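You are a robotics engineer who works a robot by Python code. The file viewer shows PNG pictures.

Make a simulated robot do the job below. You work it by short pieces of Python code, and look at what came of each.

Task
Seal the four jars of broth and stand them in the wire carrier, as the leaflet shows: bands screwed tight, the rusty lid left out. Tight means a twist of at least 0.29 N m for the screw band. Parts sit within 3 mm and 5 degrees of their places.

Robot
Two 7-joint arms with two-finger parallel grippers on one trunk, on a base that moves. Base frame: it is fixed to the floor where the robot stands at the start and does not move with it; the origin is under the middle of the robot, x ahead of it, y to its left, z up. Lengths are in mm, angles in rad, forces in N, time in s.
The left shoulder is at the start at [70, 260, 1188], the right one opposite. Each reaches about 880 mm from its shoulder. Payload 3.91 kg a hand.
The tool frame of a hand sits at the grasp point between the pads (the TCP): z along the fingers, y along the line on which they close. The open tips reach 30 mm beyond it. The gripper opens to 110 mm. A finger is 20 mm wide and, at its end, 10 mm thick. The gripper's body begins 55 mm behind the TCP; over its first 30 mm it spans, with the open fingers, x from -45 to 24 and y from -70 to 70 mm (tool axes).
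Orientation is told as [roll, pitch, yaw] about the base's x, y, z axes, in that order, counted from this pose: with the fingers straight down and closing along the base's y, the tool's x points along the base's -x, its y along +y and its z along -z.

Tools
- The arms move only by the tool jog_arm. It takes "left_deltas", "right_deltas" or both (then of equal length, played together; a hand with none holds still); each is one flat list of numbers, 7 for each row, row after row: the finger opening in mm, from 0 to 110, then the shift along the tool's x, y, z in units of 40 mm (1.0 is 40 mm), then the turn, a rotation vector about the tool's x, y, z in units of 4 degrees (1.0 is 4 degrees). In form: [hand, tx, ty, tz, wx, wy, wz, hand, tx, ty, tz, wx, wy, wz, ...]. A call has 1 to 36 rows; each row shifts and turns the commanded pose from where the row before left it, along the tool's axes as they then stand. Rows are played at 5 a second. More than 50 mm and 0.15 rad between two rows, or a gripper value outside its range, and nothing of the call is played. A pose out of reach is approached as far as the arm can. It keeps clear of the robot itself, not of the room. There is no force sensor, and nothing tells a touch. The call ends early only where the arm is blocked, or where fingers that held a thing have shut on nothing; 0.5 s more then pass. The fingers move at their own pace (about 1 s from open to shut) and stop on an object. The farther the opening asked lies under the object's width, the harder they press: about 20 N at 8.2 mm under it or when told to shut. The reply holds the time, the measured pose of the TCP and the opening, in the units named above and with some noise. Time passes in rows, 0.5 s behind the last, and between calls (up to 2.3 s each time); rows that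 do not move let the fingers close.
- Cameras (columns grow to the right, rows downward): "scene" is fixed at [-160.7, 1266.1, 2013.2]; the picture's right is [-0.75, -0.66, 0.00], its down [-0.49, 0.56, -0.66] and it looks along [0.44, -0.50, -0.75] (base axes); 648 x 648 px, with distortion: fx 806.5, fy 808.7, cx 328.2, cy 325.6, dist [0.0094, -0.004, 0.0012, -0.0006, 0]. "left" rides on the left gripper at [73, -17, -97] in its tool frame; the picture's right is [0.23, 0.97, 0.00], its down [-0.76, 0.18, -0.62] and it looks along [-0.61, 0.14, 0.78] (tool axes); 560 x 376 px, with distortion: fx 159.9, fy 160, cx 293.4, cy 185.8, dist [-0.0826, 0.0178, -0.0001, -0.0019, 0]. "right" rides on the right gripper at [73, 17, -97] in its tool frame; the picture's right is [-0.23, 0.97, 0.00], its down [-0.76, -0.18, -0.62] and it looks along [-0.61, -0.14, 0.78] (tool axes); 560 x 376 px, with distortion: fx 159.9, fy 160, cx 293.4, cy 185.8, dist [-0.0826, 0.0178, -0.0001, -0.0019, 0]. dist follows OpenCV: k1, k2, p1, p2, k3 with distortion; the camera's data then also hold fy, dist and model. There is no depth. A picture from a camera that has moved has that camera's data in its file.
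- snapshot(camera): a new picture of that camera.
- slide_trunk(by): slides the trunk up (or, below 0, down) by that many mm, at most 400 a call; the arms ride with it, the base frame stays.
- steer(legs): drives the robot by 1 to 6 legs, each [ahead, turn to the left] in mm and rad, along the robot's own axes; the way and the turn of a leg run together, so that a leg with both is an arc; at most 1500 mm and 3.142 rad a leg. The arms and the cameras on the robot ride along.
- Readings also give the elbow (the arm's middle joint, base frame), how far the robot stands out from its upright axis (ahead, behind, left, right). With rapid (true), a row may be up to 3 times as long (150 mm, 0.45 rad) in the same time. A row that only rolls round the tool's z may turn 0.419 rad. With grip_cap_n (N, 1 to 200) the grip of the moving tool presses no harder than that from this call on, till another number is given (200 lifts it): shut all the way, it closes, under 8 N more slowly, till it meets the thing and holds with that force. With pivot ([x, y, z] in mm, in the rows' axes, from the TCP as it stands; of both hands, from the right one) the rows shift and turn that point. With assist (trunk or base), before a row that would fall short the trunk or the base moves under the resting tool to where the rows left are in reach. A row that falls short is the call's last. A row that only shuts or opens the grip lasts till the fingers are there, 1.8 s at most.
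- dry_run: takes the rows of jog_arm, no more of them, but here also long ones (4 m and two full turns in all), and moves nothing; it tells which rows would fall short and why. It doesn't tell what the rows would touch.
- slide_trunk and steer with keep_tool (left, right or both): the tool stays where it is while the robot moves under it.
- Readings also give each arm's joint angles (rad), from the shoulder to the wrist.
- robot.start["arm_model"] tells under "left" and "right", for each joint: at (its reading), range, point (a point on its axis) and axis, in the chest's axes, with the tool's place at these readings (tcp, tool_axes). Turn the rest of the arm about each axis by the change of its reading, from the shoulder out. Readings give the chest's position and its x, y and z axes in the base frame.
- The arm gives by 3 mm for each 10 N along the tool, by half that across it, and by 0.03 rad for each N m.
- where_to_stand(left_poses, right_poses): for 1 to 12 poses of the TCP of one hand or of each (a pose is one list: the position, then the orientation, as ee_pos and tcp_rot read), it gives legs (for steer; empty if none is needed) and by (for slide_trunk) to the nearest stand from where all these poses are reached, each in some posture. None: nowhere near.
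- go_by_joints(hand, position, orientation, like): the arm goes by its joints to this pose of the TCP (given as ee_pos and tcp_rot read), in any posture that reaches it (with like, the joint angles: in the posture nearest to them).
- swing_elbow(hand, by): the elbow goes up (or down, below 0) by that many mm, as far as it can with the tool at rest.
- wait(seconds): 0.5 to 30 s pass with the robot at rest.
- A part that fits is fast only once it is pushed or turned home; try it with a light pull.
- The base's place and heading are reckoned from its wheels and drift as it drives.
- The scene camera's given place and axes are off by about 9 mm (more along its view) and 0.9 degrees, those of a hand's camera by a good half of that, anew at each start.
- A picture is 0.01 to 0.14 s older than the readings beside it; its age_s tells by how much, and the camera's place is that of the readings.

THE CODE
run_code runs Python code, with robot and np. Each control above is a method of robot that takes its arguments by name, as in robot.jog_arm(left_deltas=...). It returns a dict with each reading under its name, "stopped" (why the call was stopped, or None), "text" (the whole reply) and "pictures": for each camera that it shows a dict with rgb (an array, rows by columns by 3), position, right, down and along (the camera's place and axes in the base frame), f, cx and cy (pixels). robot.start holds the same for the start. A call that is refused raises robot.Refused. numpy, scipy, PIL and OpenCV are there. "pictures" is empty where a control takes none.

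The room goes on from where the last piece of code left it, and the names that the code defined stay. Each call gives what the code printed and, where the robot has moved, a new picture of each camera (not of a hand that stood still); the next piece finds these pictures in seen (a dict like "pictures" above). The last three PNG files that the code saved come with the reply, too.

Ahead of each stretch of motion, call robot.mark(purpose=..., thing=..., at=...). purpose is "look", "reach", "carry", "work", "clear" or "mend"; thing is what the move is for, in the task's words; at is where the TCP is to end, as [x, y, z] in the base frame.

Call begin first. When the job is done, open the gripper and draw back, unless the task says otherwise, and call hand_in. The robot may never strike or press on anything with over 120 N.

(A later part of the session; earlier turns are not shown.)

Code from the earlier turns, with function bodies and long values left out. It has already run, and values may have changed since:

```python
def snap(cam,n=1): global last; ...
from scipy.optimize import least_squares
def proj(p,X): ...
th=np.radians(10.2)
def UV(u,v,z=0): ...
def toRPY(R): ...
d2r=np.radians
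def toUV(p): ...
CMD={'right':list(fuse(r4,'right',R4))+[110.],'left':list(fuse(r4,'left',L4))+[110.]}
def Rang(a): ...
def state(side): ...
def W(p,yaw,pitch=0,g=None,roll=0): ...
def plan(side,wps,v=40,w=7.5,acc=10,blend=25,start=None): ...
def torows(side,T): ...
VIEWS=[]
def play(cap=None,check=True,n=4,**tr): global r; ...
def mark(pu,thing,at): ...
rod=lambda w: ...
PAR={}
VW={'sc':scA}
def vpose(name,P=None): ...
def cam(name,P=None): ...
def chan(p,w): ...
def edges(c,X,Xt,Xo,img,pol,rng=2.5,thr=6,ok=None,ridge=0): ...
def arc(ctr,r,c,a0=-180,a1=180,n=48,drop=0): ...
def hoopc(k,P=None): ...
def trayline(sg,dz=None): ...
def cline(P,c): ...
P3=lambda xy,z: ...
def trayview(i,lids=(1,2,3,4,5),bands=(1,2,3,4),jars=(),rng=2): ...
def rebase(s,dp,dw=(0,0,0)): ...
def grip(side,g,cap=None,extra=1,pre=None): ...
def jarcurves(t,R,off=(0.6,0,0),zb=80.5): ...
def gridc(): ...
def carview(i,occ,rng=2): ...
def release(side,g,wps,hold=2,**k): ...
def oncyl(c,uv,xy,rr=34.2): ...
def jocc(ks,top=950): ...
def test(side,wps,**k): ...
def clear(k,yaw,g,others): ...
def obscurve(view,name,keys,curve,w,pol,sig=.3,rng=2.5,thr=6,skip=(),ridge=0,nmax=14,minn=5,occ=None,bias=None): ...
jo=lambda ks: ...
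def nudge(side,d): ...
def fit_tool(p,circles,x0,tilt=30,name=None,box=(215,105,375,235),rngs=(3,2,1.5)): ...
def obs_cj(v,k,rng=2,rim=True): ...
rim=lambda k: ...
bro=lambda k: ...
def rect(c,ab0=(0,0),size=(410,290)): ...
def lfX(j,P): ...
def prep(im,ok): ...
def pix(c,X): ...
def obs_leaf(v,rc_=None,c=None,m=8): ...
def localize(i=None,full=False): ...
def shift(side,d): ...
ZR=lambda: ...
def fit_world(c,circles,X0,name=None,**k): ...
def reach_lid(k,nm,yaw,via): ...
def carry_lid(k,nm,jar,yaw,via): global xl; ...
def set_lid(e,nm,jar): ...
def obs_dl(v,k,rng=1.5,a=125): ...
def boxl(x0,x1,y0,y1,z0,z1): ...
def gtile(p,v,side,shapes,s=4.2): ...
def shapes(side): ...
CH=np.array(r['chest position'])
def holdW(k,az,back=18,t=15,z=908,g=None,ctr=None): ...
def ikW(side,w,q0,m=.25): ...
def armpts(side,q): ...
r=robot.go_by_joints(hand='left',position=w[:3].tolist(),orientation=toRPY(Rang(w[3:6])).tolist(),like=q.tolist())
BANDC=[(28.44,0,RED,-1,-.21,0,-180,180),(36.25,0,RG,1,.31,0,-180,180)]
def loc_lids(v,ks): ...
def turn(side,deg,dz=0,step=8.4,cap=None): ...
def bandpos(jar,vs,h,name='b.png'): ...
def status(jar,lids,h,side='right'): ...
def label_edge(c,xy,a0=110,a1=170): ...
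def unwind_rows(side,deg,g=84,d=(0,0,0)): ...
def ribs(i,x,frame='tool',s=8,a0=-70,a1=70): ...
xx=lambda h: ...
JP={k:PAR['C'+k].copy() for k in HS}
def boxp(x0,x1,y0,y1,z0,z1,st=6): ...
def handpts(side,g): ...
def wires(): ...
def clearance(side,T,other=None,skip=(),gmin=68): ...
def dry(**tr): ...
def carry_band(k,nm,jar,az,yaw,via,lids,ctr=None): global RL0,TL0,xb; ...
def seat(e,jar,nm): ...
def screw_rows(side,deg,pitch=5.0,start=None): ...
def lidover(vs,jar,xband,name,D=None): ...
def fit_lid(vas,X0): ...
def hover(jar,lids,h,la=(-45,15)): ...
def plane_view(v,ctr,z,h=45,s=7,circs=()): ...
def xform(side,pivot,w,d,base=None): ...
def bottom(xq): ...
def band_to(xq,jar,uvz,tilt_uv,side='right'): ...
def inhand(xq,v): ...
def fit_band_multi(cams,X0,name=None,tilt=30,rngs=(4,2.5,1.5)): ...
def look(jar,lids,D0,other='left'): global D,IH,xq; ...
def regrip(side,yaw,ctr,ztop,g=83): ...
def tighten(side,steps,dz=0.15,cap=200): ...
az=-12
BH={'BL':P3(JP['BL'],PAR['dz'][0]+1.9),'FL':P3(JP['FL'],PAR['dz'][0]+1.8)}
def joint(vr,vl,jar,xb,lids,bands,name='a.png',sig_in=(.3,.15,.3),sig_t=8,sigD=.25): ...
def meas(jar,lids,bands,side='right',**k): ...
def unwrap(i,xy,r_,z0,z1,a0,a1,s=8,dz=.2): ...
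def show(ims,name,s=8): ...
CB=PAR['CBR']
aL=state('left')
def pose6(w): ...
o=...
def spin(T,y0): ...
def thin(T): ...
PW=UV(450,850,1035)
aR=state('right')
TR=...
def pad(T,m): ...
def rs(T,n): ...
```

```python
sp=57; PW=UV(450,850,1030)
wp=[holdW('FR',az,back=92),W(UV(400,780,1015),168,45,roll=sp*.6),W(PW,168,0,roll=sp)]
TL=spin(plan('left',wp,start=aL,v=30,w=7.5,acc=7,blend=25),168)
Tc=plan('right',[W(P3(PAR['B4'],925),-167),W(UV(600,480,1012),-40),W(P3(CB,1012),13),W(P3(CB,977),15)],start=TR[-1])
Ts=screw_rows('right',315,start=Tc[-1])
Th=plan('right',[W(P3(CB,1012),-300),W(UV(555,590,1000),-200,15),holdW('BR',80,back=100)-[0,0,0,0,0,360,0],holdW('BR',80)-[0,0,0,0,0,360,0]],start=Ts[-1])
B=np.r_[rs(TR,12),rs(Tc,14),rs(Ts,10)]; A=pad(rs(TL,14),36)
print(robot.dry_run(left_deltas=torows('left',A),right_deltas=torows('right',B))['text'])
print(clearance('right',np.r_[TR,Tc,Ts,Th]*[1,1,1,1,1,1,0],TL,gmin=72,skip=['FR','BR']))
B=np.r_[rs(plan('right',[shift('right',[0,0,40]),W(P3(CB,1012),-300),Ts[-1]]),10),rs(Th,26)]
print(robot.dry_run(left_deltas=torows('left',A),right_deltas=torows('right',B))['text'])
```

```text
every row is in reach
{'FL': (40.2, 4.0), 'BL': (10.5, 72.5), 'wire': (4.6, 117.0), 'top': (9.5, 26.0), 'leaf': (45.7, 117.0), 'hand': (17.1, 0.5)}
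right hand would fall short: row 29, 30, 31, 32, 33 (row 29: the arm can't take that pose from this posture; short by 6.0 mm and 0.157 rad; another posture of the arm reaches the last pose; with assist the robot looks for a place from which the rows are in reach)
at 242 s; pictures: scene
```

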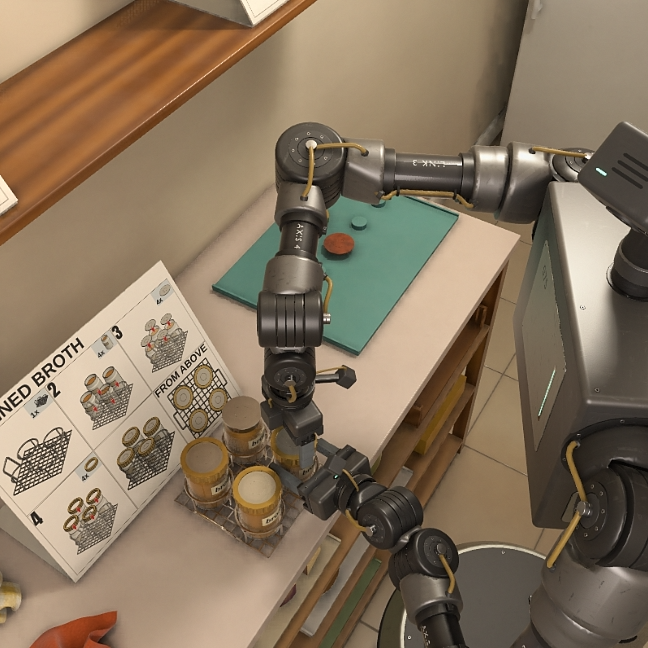

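```python
s0=state('left'); s1=shift('left',UV(-.3,-1.6,0)); aL=s1.copy(); aL[6]=82
wp=[holdW('FR',az,back=92,ctr=PAR['CFR']+UV(.5,-1,0)[:2]),W(UV(400,780,1015),168,45,roll=sp*.6),W(PW,168,0,roll=sp)]
TL=np.r_[[s0]*2,[(s0+s1)/2,s1,aL,aL],spin(plan('left',wp,start=aL,v=30,w=7.5,acc=6,blend=25),168)]
JP['FR']=PAR['CFR']+UV(-.3,-1.4,0)[:2]
print(dry(right=TR,left=TL),clearance('left',TL,TR))
mark('reach','fourth screw band',P3(PAR['B4'],882.5))
play(right=TR,left=TL)
iR,iL=len(VIEWS)-2,len(VIEWS)-1
xb=fit_tool(VIEWS[iR],BANDC,[0,0,18.2],name='a.png')
vl,tl,Rl=localize(iL); tl,Rl=loc_lids(vl,['BR']); eL=tl-CMD['left'][0]; print('eL',toUV(eL))
VW['sc9']=snap('scene',6)
for k in ('BL','FL','FR'):
    x=bandpos(k,[vl,'sc9'],2); print(k,'off hoop',toUV(P3(x,0)-P3(hoopc(k),0))[:2])
```

```text
(27, 'every row is in reach') {'FR': (-2.5, 0.5), 'FL': (7.5, 4.5), 'BR': (50.5, 4.0), 'BL': (46.2, 27.0), 'wire': (12.9, 3.5), 'top': (43.8, 6.0), 'leaf': (161.0, 4.5), 'hand': (11.0, 3.0)}
#122 right t 248.8 uv [779.66 138.65 883.62] err [-1.12  0.91  1.12] mrad [-0.86  3.38  2.7 ] g 90.4 
    q [ 1.47  1.   -2.13  0.86 -1.02  0.36 -1.32] elb [ 561.  147. 1250.] cz 1288.2
#123 left t 248.8 uv [ 449.82  849.06 1029.98] err [-0.01 -0.95 -0.02] mrad [ 0.07 -1.79  4.05] g 82.0 
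    q [ 1.97  0.19 -2.2   1.83 -0.95  0.25  0.36] elb [ 294.  984. 1417.] cz 1288.2
in hand [ 0.41 -0.38 19.46  3.5   0.05] rms px 0.11 [57, 53]
loc 123 9 corr [ 0.41  0.3   0.33 -0.04 -0.39  0.62] true-cmd uv [ 0.28 -0.72  0.32] [ 0.04 -2.17  4.67]
  with lids [ 0.39  0.3   0.37 -0.02 -0.35  0.66]
eL [ 0.26 -0.72  0.35]
BAND BL [-0.65  1.33  1.56] tilt [-3.77 -4.56] [60, 60, 34, 34] 0.1
BL off hoop [-0.08  0.79]
BAND FL [ 0.12  7.13 15.26] tilt [-60.63  29.1 ] [46, 8, 3, 0] 0.11
FL off hoop [0.23 7.31]
BAND FR [ 1.57  7.09 11.44] tilt [-24.84 -42.61] [11, 12, 0, 4] 0.15
FR off hoop [1.99 8.83]
at 249 s; pictures: scene, right, left, a.png, b.png
```

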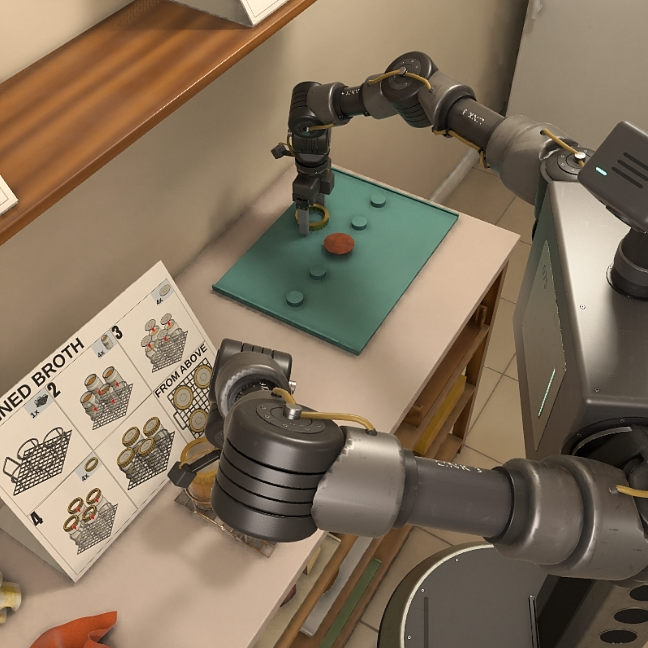

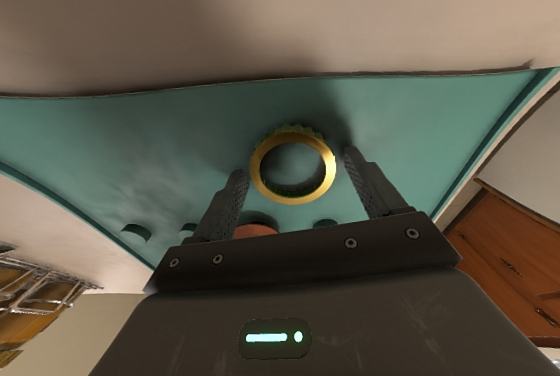

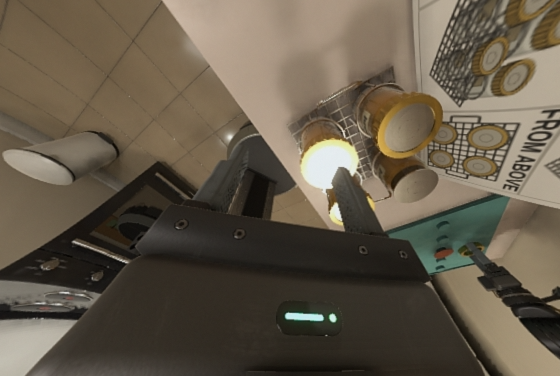

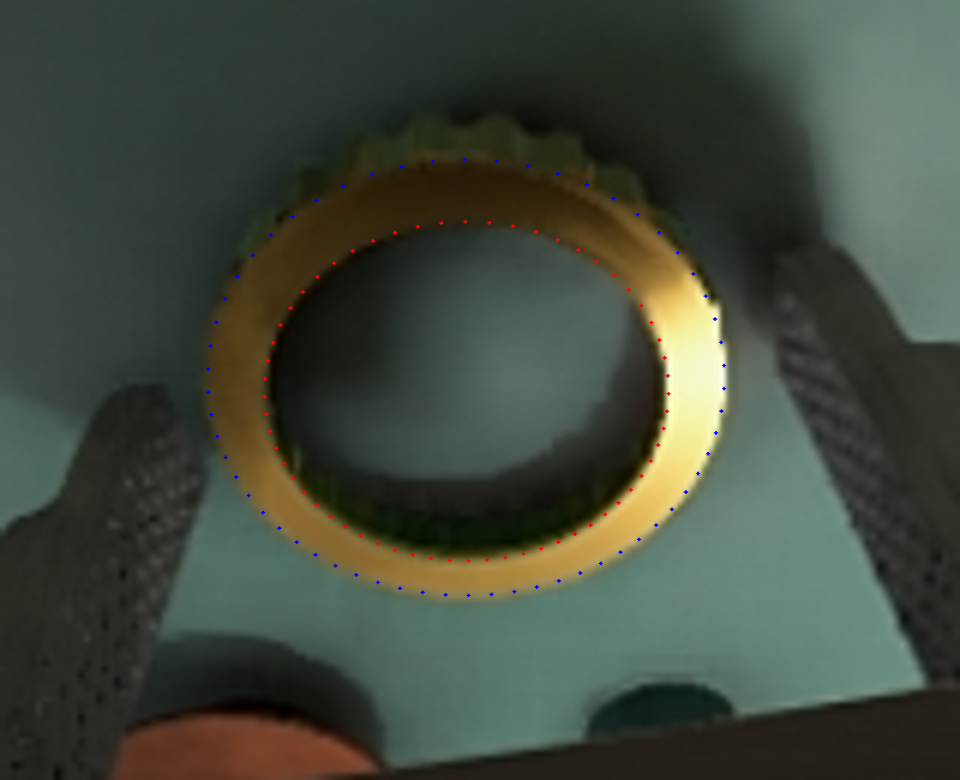

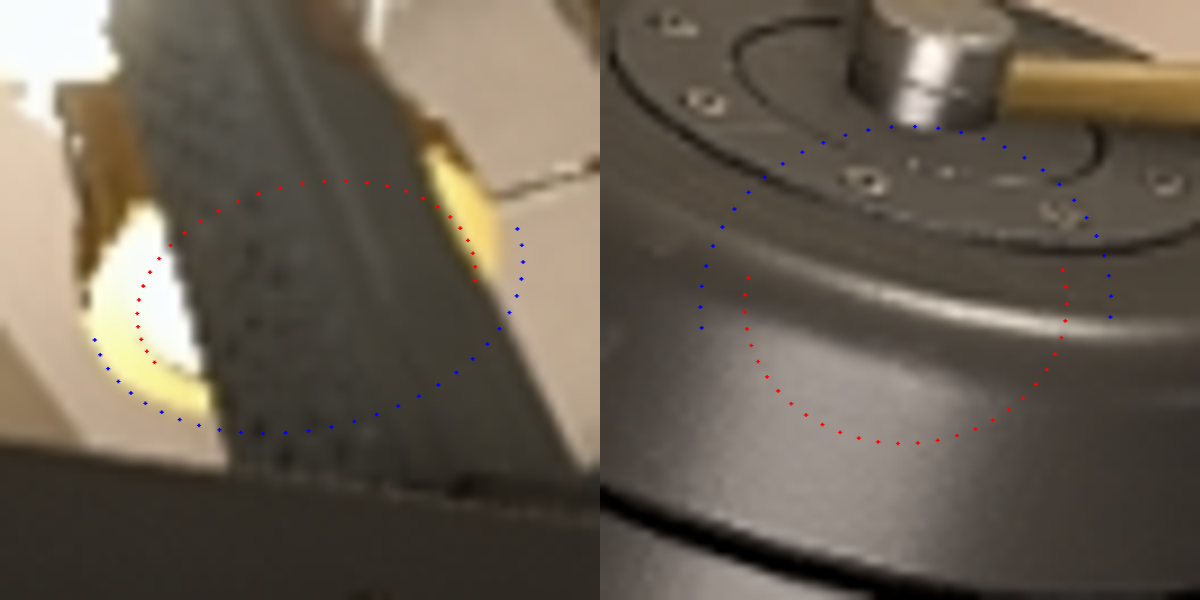

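```python
grip('right',0,cap=12,pre=nudge('right',[xb[0],xb[1],min(xb[2]-18.2,.8)]),extra=0); assert 70<r['right_opening']<75
xb=fit_tool(VIEWS[-1],BANDC,[0,0,18.2],tilt=15)
yaw=15
TR=plan('right',[W(P3(PAR['B4'],925),-167),W(UV(600,480,1012),-40),W(P3(CB,1012),yaw-2),W(P3(CB,993),yaw)],blend=25,v=38,w=8.4,acc=9)
print(dry(right=TR),clearance('right',TR,np.array([state('left')]),gmin=72))
mark('carry','fourth screw band',P3(CB,977)); play(right=TR)
TL0,RL0=vpose('123'); xq=meas('BR',[],['BL'],sig_in=(.3,.15,.3),sig_t=8)
```

```text
#124 right t 250.2 uv [780.99 139.96 883.39] err [-0.3   1.94  1.69] mrad [-1.2   2.62  2.23] g 71.9 
    q [ 1.47  1.   -2.13  0.86 -1.02  0.36 -1.32] elb [ 559.  145. 1247.] cz 1288.2
in hand [-0.62  0.04 18.76  4.02 -1.83] rms px 0.10 [51, 39]
(28, 'every row is in reach') {'FR': (49.0, 28.0), 'FL': (55.4, 28.0), 'BR': (3.0, 28.0), 'BL': (15.5, 28.0), 'wire': (70.7, 28.0), 'top': (11.3, 0.5), 'leaf': (86.3, 21.0), 'hand': (68.2, 28.0)}
#125 right t 256.2 uv [572.08 699.29 992.94] err [-0.24  1.61 -0.06] mrad [-3.97 -0.39 -3.67] g 71.9 
    q [ 1.87  0.04 -2.24  1.54 -0.93  0.31 -3.01] elb [ 549.  492. 1378.] cz 1287.9
#126 left t 256.2 uv [ 449.69  849.32 1029.9 ] err [-0.18 -0.72 -0.1 ] mrad [ 0.86 -1.72  2.72] g 82.0 
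    q [ 1.97  0.19 -2.2   1.83 -0.95  0.25  0.36] elb [ 294.  984. 1417.] cz 1287.9
loc 125 2 corr [-0.62 -0.17 -0.28 -0.11  0.48  0.62] true-cmd uv [-0.59  1.56 -0.34] [-4.08  0.1  -3.05]
loc 126 8 corr [ 0.5   0.28  0.28 -0.03 -0.4   0.76] true-cmd uv [ 0.24 -0.49  0.18] [ 0.83 -2.12  3.48]
[('r', 'band', 41, 0.0), ('r', 'BL', 19, 0.21), ('r', 'band', 38, -0.06), ('r', 'BL', 20, -0.1), ('r', 'lid', 45, -0.01), ('l', 'band', 36, 0.08), ('l', 'BL', 30, -0.0), ('l', 'band', 42, -0.09), ('l', 'BL', 28, 0.0), ('l', 'lid', 15, 0.1)]
views [-0.85 -0.38 -0.21 -0.68  0.45  0.87] [ 0.42  0.16  0.23  0.15 -0.42  0.52] slip [ 0.11 -0.08 -0.19 -0.79  1.66]
>> lid [ 0.32 -0.27] band bottom [-0.36  1.29  6.89] tilt uv [-7.64 -0.1 ] true-cmd [-0.86  1.4  -0.27]
>> band top [-0.37  1.41 22.89] in hand [-0.52 -0.04 18.57] turner lag [-4.65  0.06 -2.8 ] holder moved [-0.13  0.12 -0.23] [ 0.96 -0.   -1.46] yaw 14.99999999999999
at 256 s; pictures: scene, right, a.png
```

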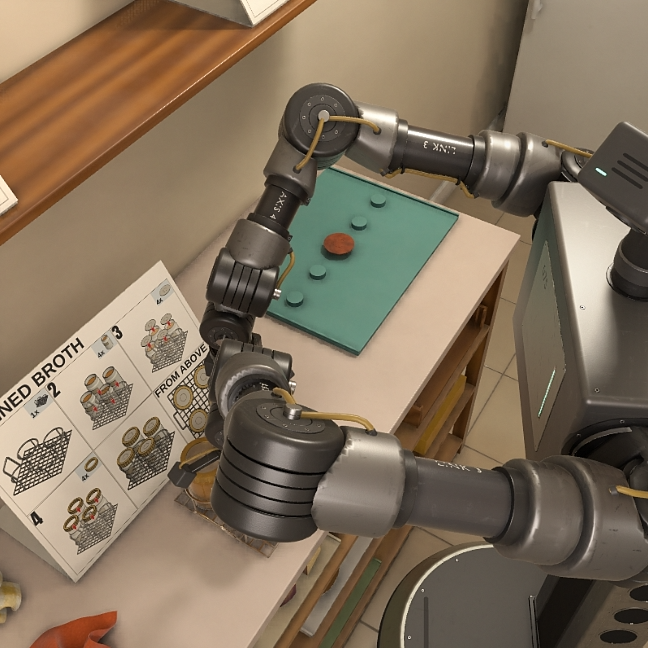

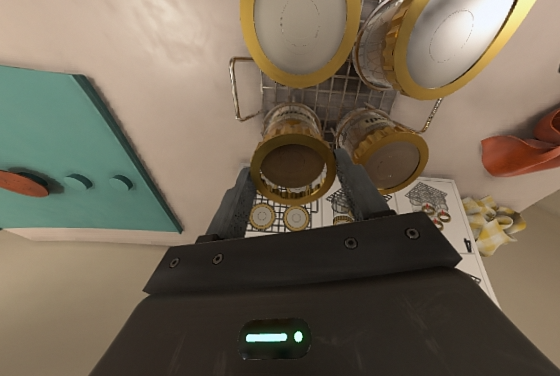

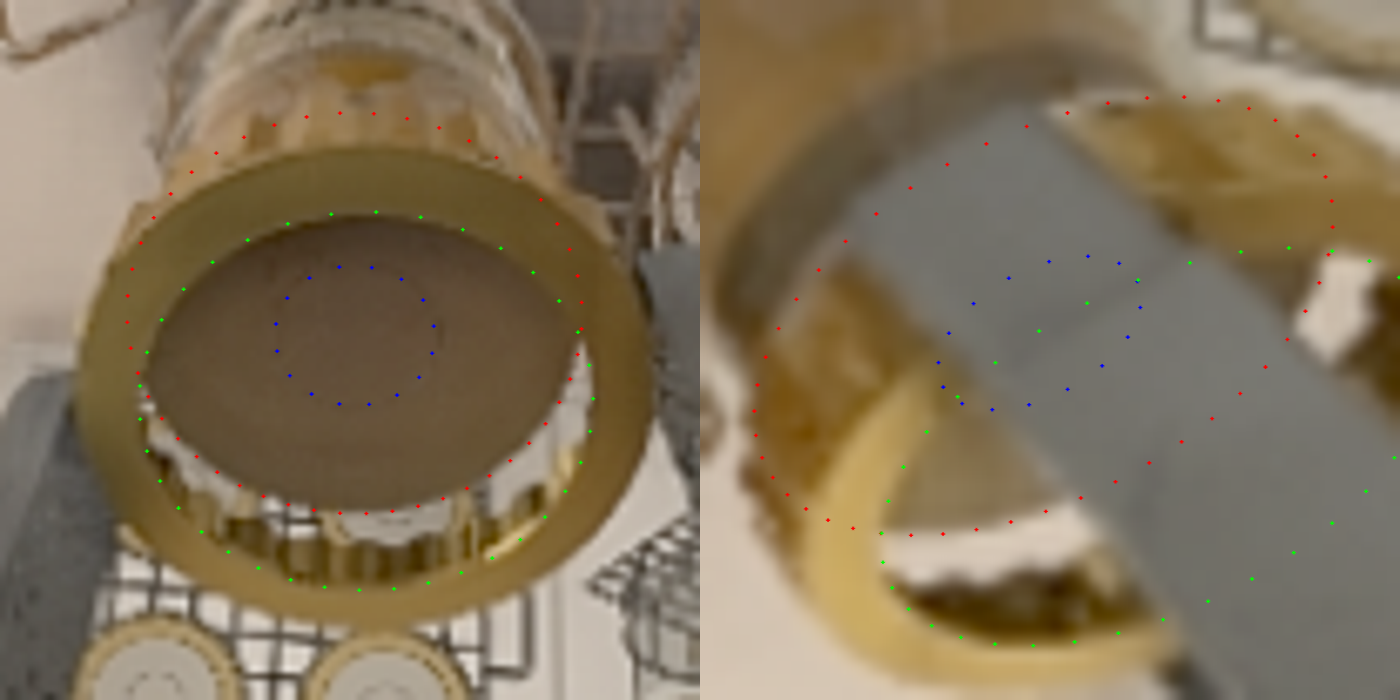

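```python
def band_xy(vs,X0,name=None):
    """band centre at the seated height and level"""
    x=np.array(X0[:2],float); z=PAR['dz'][0]+1.8; cs=[cam(str(v)) for v in vs]
    sp_=[(c,r_,a0,a1,pol) for c in cs for r_,a0,a1,pol in ((28.44,75,285,-1),(36.25,-100,100,1))]
    for rng in (4,2.5,1.5):
        E=[edges(c,*arc(P3(x,z),r_,c,a0,a1,60),chan(c,[.6,.4,-1.2]),pol,rng,4) for c,r_,a0,a1,pol in sp_]
        f=lambda x:np.concatenate([((proj(c,arc(P3(x,z),r_,c,a0,a1,60)[0])-uv)*nn).sum(1)[g]/.3 for (c,r_,a0,a1,pol),(g,uv,nn) in zip(sp_,E)])
        o=least_squares(f,x,loss='cauchy',f_scale=1.5); x=o.x
    return x,[int(e[0].sum()) for e in E],round(.3*float(np.sqrt(np.median(o.fun**2))),2)
for k in ('FR','FL','BL'):
    x,n_,e_=band_xy([125],JP[k]); print(k,toUV(P3(x,0)-P3(JP[k],0))[:2],'off hoop',toUV(P3(x,0)-P3(hoopc(k),0))[:2],n_,e_)
    if k=='FR': JP[k]=x; BH[k]=P3(x,PAR['dz'][0]+1.8)
b=bottom(xq); a=xform('right',b,(UV(-72,0,0)-np.r_[xq[3:],0])/1e3+[0,0,-d2r(4)],P3(CB,PAR['dz'][0])+UV(.3,1.8,1.0)-b)
T=plan('right',[a],v=12,w=2,acc=6); print(len(T),clearance('right',T,np.array([state('left')]),skip=['BR'],gmin=72))
play(cap=12,right=T); xq=meas('BR',[],['BL','FR'],sig_in=(.3,.15,.5),sig_t=15,sigD=.4)
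```

```text
FR [0.15 0.8 ] off hoop [0.28 1.14] [57, 13] 0.19
FL [0.01 0.32] off hoop [0.29 0.87] [41, 32] 0.1
BL [0.26 0.14] off hoop [-0.19  1.05] [37, 39] 0.1
5 {'FR': (48.8, 0.5), 'FL': (55.3, 3.5), 'BL': (13.6, 5.0), 'wire': (67.4, 5.0), 'top': (111.2, 5.0), 'leaf': (99.0, 0.5), 'hand': (63.0, 5.0)}
#127 right t 257.6 uv [571.92 702.86 987.06] err [-1.19  2.3  -0.06] mrad [ 0.95 -6.57  3.46] g 71.9 
    q [ 1.85 -0.01 -2.25  1.48 -0.98  0.36 -2.97] elb [ 542.  511. 1374.] cz 1287.9
#128 left t 257.6 uv [ 449.39  849.47 1029.91] err [-0.51 -0.63 -0.09] mrad [ 1.45 -2.35  2.76] g 82.0 
    q [ 1.97  0.19 -2.2   1.83 -0.95  0.25  0.36] elb [ 294.  984. 1417.] cz 1287.9
loc 127 4 corr [-0.59 -0.37  0.03  0.21  0.07  0.36] true-cmd uv [-1.41  2.21 -0.04] [ 1.17 -6.5   3.82]
loc 128 8 corr [ 0.47  0.24  0.3  -0.29 -0.39  0.93] true-cmd uv [-0.11 -0.38  0.21] [ 1.16 -2.74  3.7 ]
[('r', 'band', 50, 0.09), ('r', 'BL', 20, 0.16), ('r', 'FR', 26, 0.1), ('r', 'band', 39, -0.02), ('r', 'BL', 20, -0.01), ('r', 'FR', 7, -0.2), ('r', 'lid', 40, 0.02), ('l', 'band', 30, 0.45), ('l', 'BL', 30, 0.02), ('l', 'FR', 4, -0.11), ('l', 'band', 41, -0.01), ('l', 'BL', 24, -0.09), ('l', 'FR', 6, -0.14), ('l', 'lid', 10, 0.22)]
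views [-0.52 -0.65 -0.15 -0.14  0.    1.21] [ 0.43  0.13  0.28 -0.48 -0.48  1.13] slip [ 0.01 -0.09 -0.33  3.9   4.19]
>> lid [ 0.23 -0.25] band bottom [0.03 2.36 1.29] tilt uv [-72.82  -3.77] true-cmd [-1.39  1.92 -0.22]
>> band top [-0.03  3.52 17.25] in hand [-0.62 -0.06 18.43] turner lag [ 0.82 -6.56  4.67] holder moved [-0.43  0.23 -0.16] [ 0.91 -0.7  -0.81] yaw 10.972453367982727
at 258 s; pictures: scene, right, a.png
```

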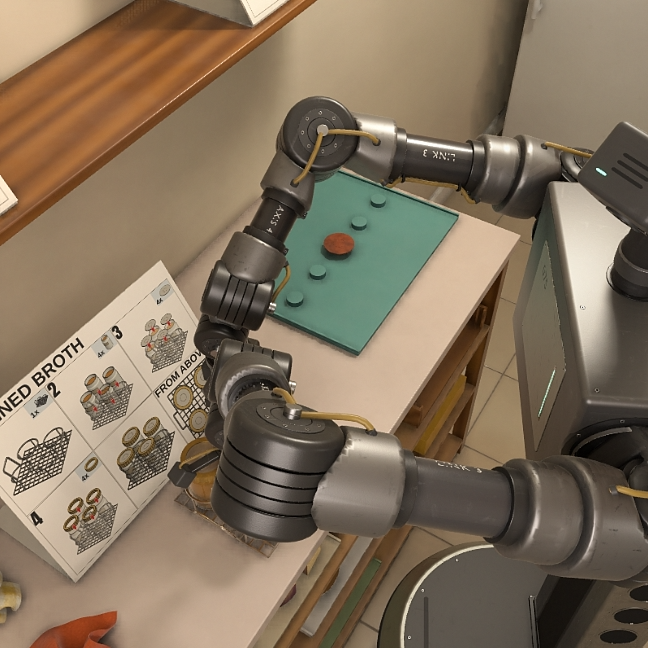

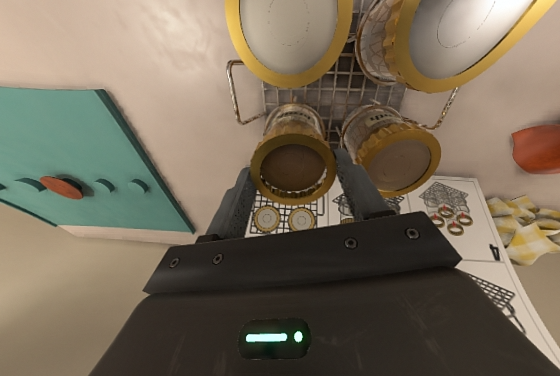

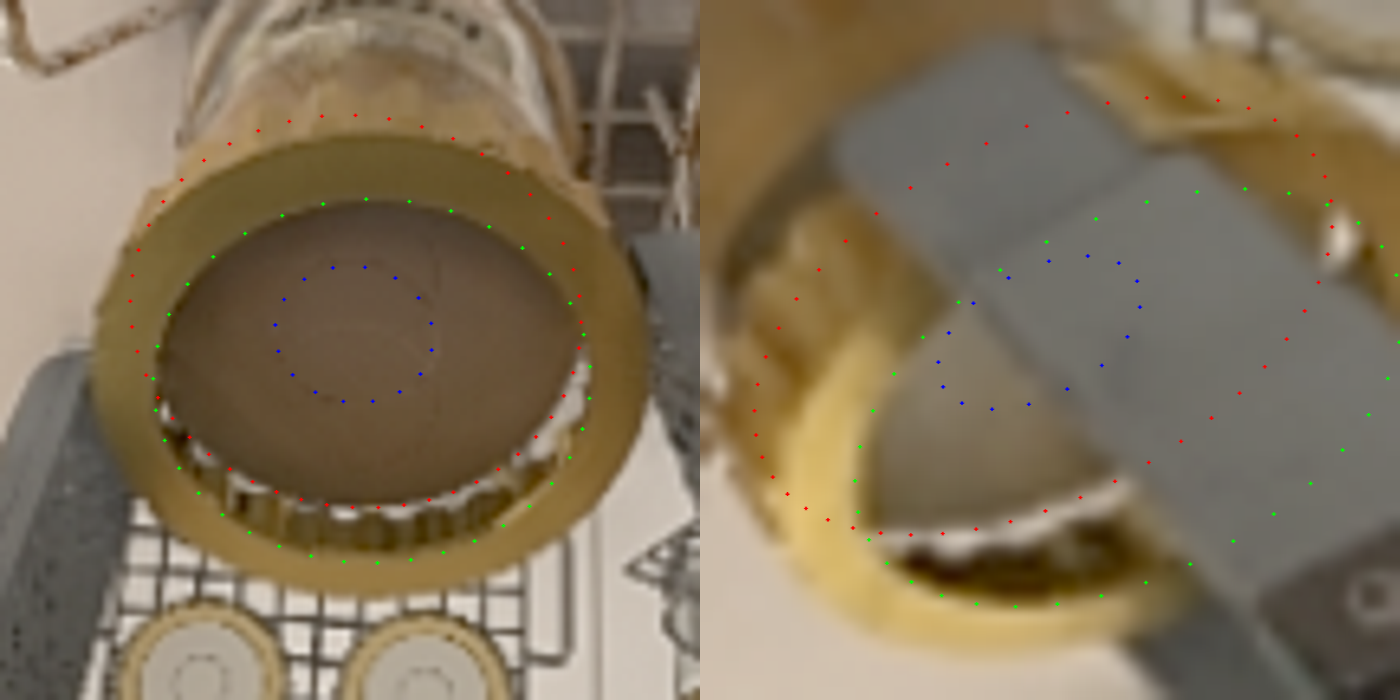

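```python
T=np.array([band_to(xq,'BR',p,(tt,-3.7)) for p,tt in (((.03,1.4,.6),-73),((.05,.2,.2),-73),((.05,-.5,-.2),-72),((.05,-.55,-1.4),-69),((.05,-.5,-2.9),-62),((.05,-.4,-4.3),-52))])
play(cap=12,right=T); xq=meas('BR',[],['BL','FR'],sig_in=(.4,.15,1),sig_t=30,sigD=.6)
```

```text
#129 right t 259.6 uv [573.61 698.03 982.35] err [0.69 1.27 0.82] mrad [-2.5  -7.59  4.53] g 71.9 
    q [ 1.84  0.01 -2.25  1.5  -0.96  0.33 -2.96] elb [ 548.  503. 1371.] cz 1287.9
#130 left t 259.6 uv [ 449.59  849.41 1029.91] err [-0.3  -0.65 -0.09] mrad [ 0.81 -1.82  2.77] g 82.0 
    q [ 1.97  0.19 -2.2   1.83 -0.95  0.25  0.36] elb [ 294.  984. 1417.] cz 1287.9
loc 129 4 corr [-1.04 -0.32 -0.52 -0.31  0.3   0.9 ] true-cmd uv [-0.18  1.    0.3 ] [-2.81 -7.29  5.44]
loc 130 8 corr [ 0.5   0.31  0.3  -0.05 -0.42  0.8 ] true-cmd uv [ 0.14 -0.37  0.2 ] [ 0.75 -2.24  3.57]
[('r', 'band', 52, 0.1), ('r', 'BL', 20, 0.01), ('r', 'FR', 26, 0.2), ('r', 'band', 39, 0.01), ('r', 'BL', 21, -0.01), ('r', 'FR', 5, -0.39), ('r', 'lid', 24, 0.07), ('l', 'band', 36, 0.44), ('l', 'BL', 30, 0.05), ('l', 'FR', 4, -0.04), ('l', 'band', 41, 0.03), ('l', 'BL', 24, 0.01), ('l', 'FR', 6, -0.14), ('l', 'lid', 15, -0.2)]
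views [-1.43 -0.32 -0.87 -0.51  0.48  0.8 ] [ 0.49  0.14  0.18  0.03 -0.29  1.3 ] slip [ 0.16 -0.16 -0.5  -2.79  0.17]
>> lid [ 0.27 -0.41] band bottom [ 0.77 -1.37 -3.99] tilt uv [-48.56  -6.15] true-cmd [-0.57  1.06 -0.04]
>> band top [ 0.67 -0.59 11.99] in hand [-0.46 -0.13 18.26] turner lag [-3.01 -7.11  5.33] holder moved [-0.16  0.18 -0.27] [ 0.79  0.02 -0.64] yaw 10.987244416589146
at 260 s; pictures: scene, right, a.png
```

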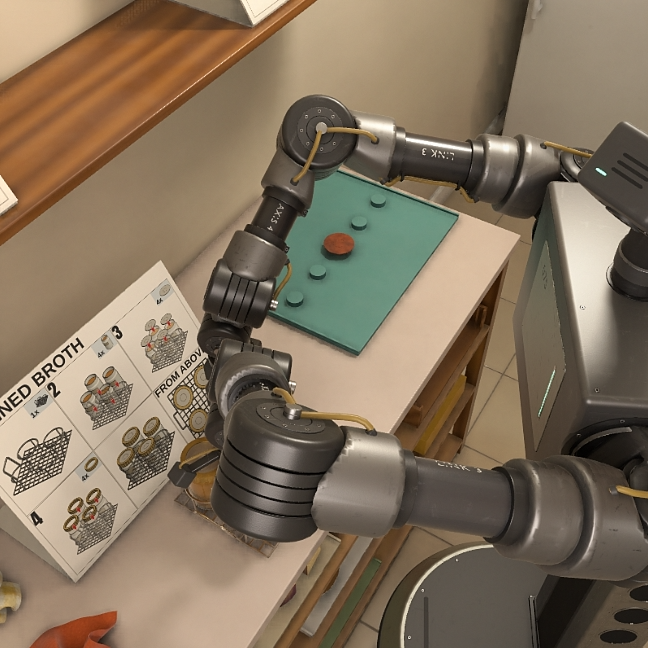

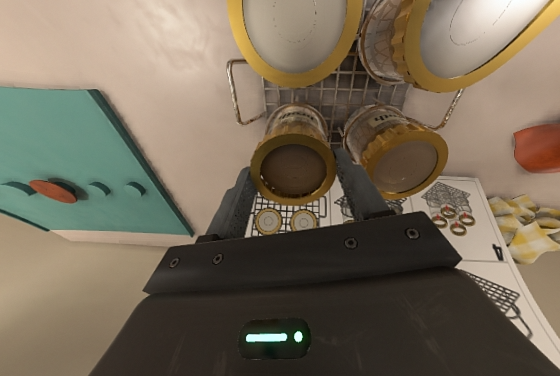

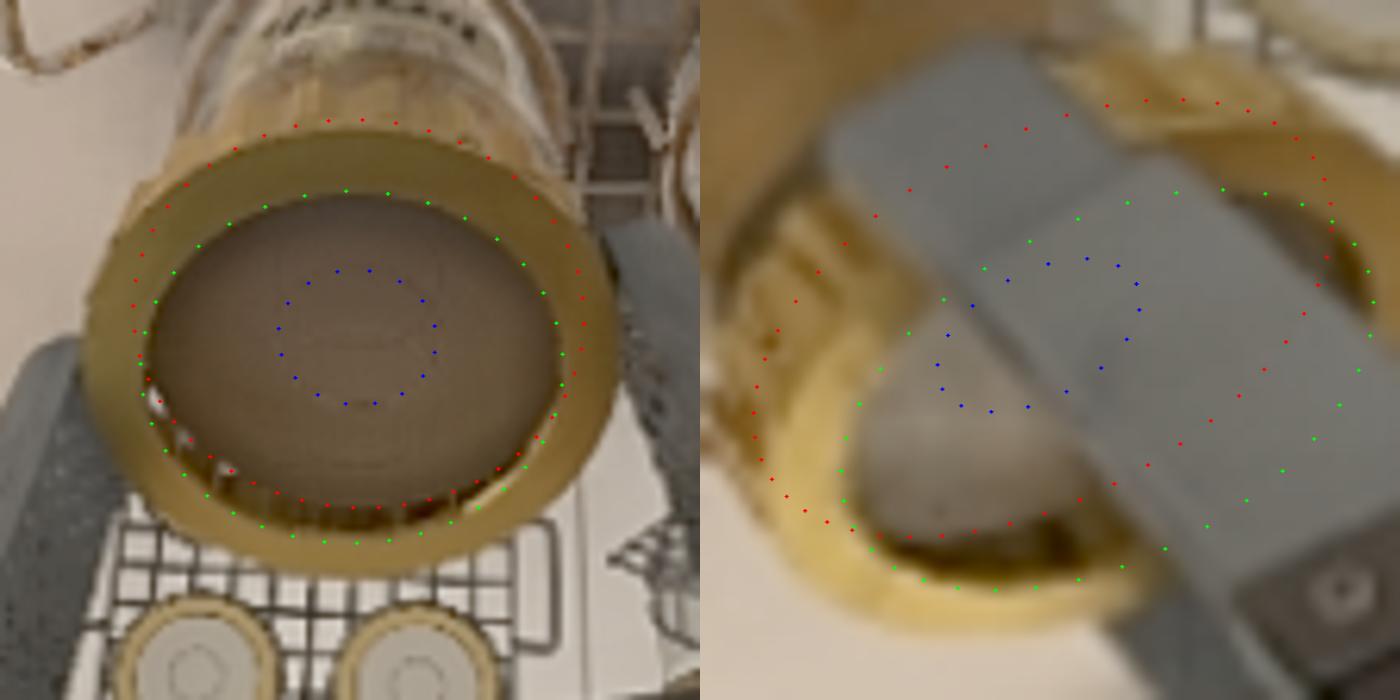

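```python
T=np.array([band_to(xq,'BR',p,(tt,tv)) for p,tt,tv in (((.6,-.9,-4.7),-28,-4),((.45,-.5,-6.0),-8,-3),((.4,-.35,-7.4),0,-2),((.4,-.35,-8.6),0,-2))])
play(cap=12,right=T); xq=meas('BR',[],['BL','FR'],sig_in=(.4,.15,1),sig_t=30,sigD=.6); i0=len(VIEWS)-2; xq0=xq.copy()
print(state('right'),[l for l in r['text'].split('\n') if 'allow' in l])
for deg in (320,330,340):
    T=screw_rows('right',deg); print(deg,dry(right=T),clearance('right',T,np.array([state('left')]),skip=['BR'],gmin=72))
```

```text
#131 right t 260.8 uv [571.7  698.04 978.4 ] err [-1.09  1.61  1.49] mrad [-2.59 -1.04  3.73] g 71.4 
    q [ 1.83  0.05 -2.24  1.53 -0.92  0.29 -2.96] elb [ 557.  490. 1369.] cz 1287.9
#132 left t 260.8 uv [ 449.32  849.56 1030.  ] err [-0.59 -0.56 -0.  ] mrad [ 1.43 -2.49  2.78] g 82.0 
    q [ 1.97  0.19 -2.2   1.83 -0.95  0.25  0.36] elb [ 294.  984. 1417.] cz 1287.9
loc 131 3 corr [-0.06 -0.3  -0.27 -0.6  -0.14  0.1 ] true-cmd uv [-0.9   1.49  1.22] [-3.19 -1.18  3.83]
loc 132 8 corr [ 0.44  0.21  0.29 -0.33 -0.38  0.92] true-cmd uv [-0.2  -0.31  0.29] [ 1.1  -2.86  3.7 ]
[('r', 'band', 49, 0.27), ('r', 'BL', 18, 0.2), ('r', 'FR', 26, 0.2), ('r', 'band', 40, 0.03), ('r', 'BL', 22, -0.01), ('r', 'FR', 5, -0.13), ('l', 'band', 34, -0.02), ('l', 'BL', 30, 0.01), ('l', 'FR', 4, -0.1), ('l', 'band', 42, -0.02), ('l', 'BL', 24, -0.0), ('l', 'FR', 6, -0.2), ('l', 'lid', 7, -0.07)]
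views [ 0.07 -0.52 -0.52 -1.01 -0.21  0.93] [ 0.44  0.06  0.23 -0.42 -0.2   1.14] slip [-0.32 -0.11 -0.66 -3.79  3.34]
>> lid [ 0.32 -0.37] band bottom [ 0.36  0.   -7.5 ] tilt uv [0.76 7.42] true-cmd [-0.8   1.25  0.96]
>> band top [ 0.48 -0.01  8.5 ] in hand [-0.94 -0.08 18.1 ] turner lag [-3.6  -1.26  4.66] holder moved [-0.49  0.26 -0.13] [ 0.96 -0.55 -0.79] yaw 11.009670961313816
[440.14 786.64 976.91   0.36   0.31  11.01   0.  ] ["right joints allow a turn about the tool's z of: [6.109, -0.175]"]
320 (26, 'every row is in reach') {'FR': (10.8, 21.5), 'FL': (52.6, 12.5), 'BL': (11.8, 2.0), 'wire': (48.9, 16.0), 'top': (99.1, 26.0), 'leaf': (68.5, 23.5), 'hand': (29.9, 3.0)}
330 (27, 'every row is in reach') {'FR': (10.8, 21.5), 'FL': (52.6, 12.5), 'BL': (11.8, 2.0), 'wire': (48.9, 16.0), 'top': (99.0, 27.0), 'leaf': (68.5, 23.5), 'hand': (29.9, 3.0)}
340 (28, 'every row is in reach') {'FR': (10.8, 21.5), 'FL': (52.6, 12.5), 'BL': (11.8, 2.0), 'wire': (48.9, 16.0), 'top': (98.9, 28.0), 'leaf': (68.5, 23.5), 'hand': (29.9, 3.0)}
at 261 s; pictures: scene, right, a.png
```

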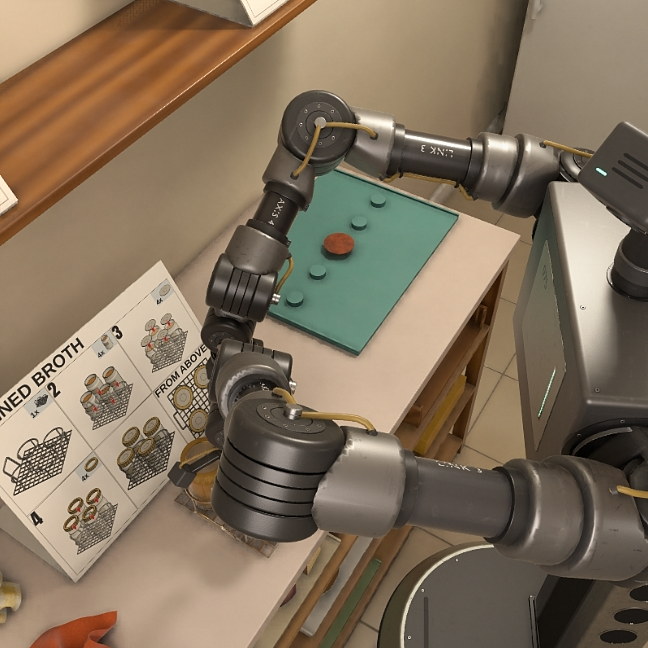

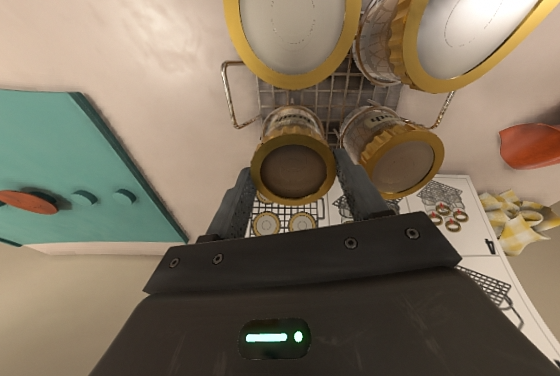

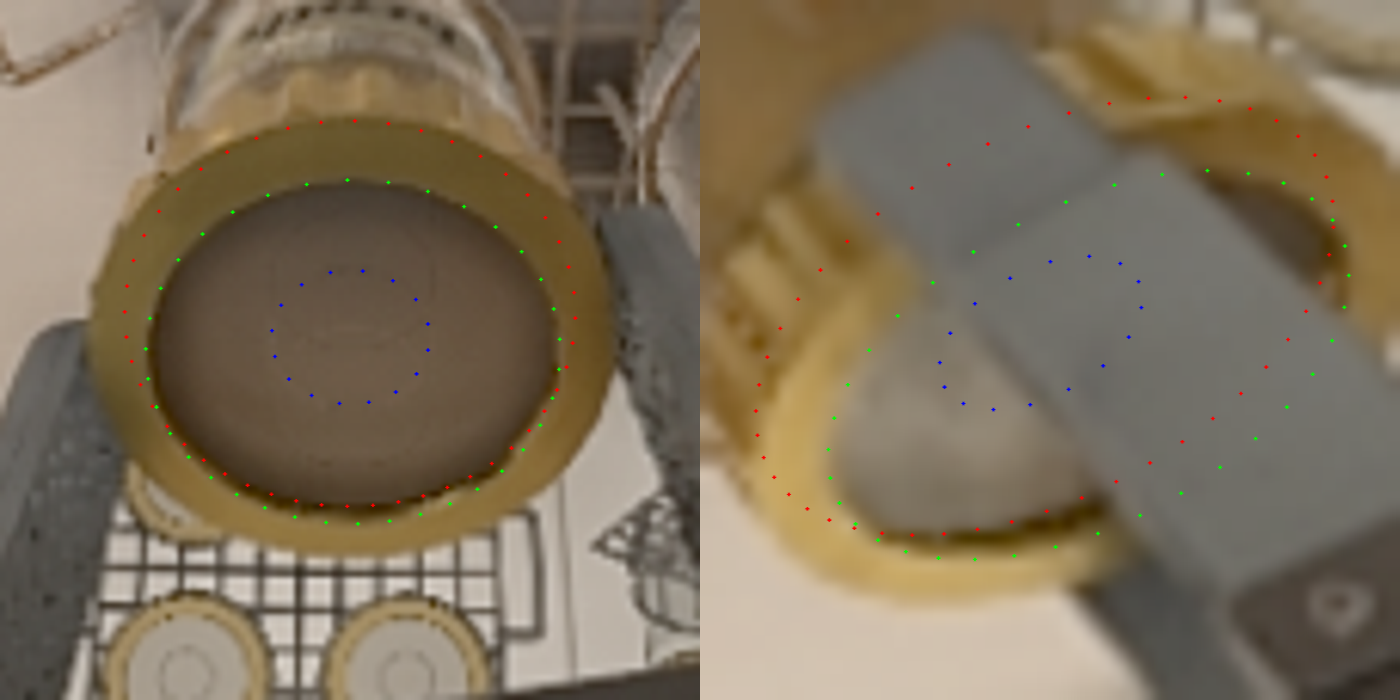

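```python
def screw_about(side,deg,xh,pitch=5.0,start=None):
    a0=(state(side) if start is None else start).copy(); c_=a0[:3]+Rang(a0[3:6])@xh; a0[3:5]=0
    T=screw_rows(side,deg,pitch,a0); z=a0[2]
    for a in T:
        if a[2]!=z: xy=(c_-Rang(a[3:6])@xh)[:2]; z=a[2]
        a[:2]=xy
    return T
xh=np.r_[-.8,-.05,18.1]
T=screw_about('right',36,xh); mark('work','fourth screw band, screwed down',T[-1,:3]); play(cap=12,right=T)
xb=np.r_[xh,0,0]; xq=meas('BR',[],['BL','FR']); i1=len(VIEWS)-2
show([unwrap(i0,xq0[:2],34.2,885,925,120,250),unwrap(i1,xq[:2],34.2,885,925,120,250)],'b.png')
```

```text
#133 right t 261.9 uv [573.12 697.85 977.57] err [0.47 1.11 1.15] mrad [ 0.14 -4.2   3.47] g 71.4 
    q [ 1.78  0.08 -2.13  1.51 -1.04  0.23 -2.39] elb [ 566.  484. 1349.] cz 1287.9
#134 left t 261.9 uv [ 449.43  849.67 1030.45] err [-0.5  -0.43  0.45] mrad [ 1.32 -1.84  2.73] g 82.0 
    q [ 1.97  0.19 -2.2   1.83 -0.95  0.25  0.36] elb [ 294.  984. 1417.] cz 1287.9
loc 133 7 corr [-0.63 -0.57  0.41  0.2  -0.    0.77] true-cmd uv [-0.06  0.56  1.56] [ 0.34 -4.21  4.24]
loc 134 8 corr [ 0.38 -0.07  0.17 -0.41 -0.23  0.67] true-cmd uv [-0.2  -0.47  0.62] [ 0.91 -2.08  3.4 ]
[('r', 'band', 54, 0.1), ('r', 'BL', 26, 0.1), ('r', 'FR', 21, 0.0), ('r', 'band', 37, 0.0), ('r', 'BL', 30, 0.01), ('r', 'FR', 20, -0.04), ('r', 'lid', 12, -0.06), ('l', 'band', 41, -0.0), ('l', 'BL', 30, 0.01), ('l', 'FR', 4, -0.05), ('l', 'band', 41, 0.0), ('l', 'BL', 27, 0.0), ('l', 'FR', 6, -0.1), ('l', 'lid', 25, -0.27)]
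views [-0.62 -0.59  0.01  0.54 -0.25  1.11] [ 0.5  -0.33 -0.22  0.45  0.33  0.61] slip [-0.43  0.09  0.33  4.06  2.91]
>> lid [ 0.53 -0.52] band bottom [ 1.6  -0.8  -8.11] tilt uv [-2.57 -0.17] true-cmd [-0.05  0.54  1.16]
>> band top [ 1.59 -0.76  7.89] in hand [-1.23  0.04 18.43] turner lag [ 0.69 -4.46  4.58] holder moved [-0.39 -0.03 -0.12] [ 1.71  0.62 -1.37] yaw -24.990329038686184
at 262 s; pictures: scene, right, a.png, b.png
```

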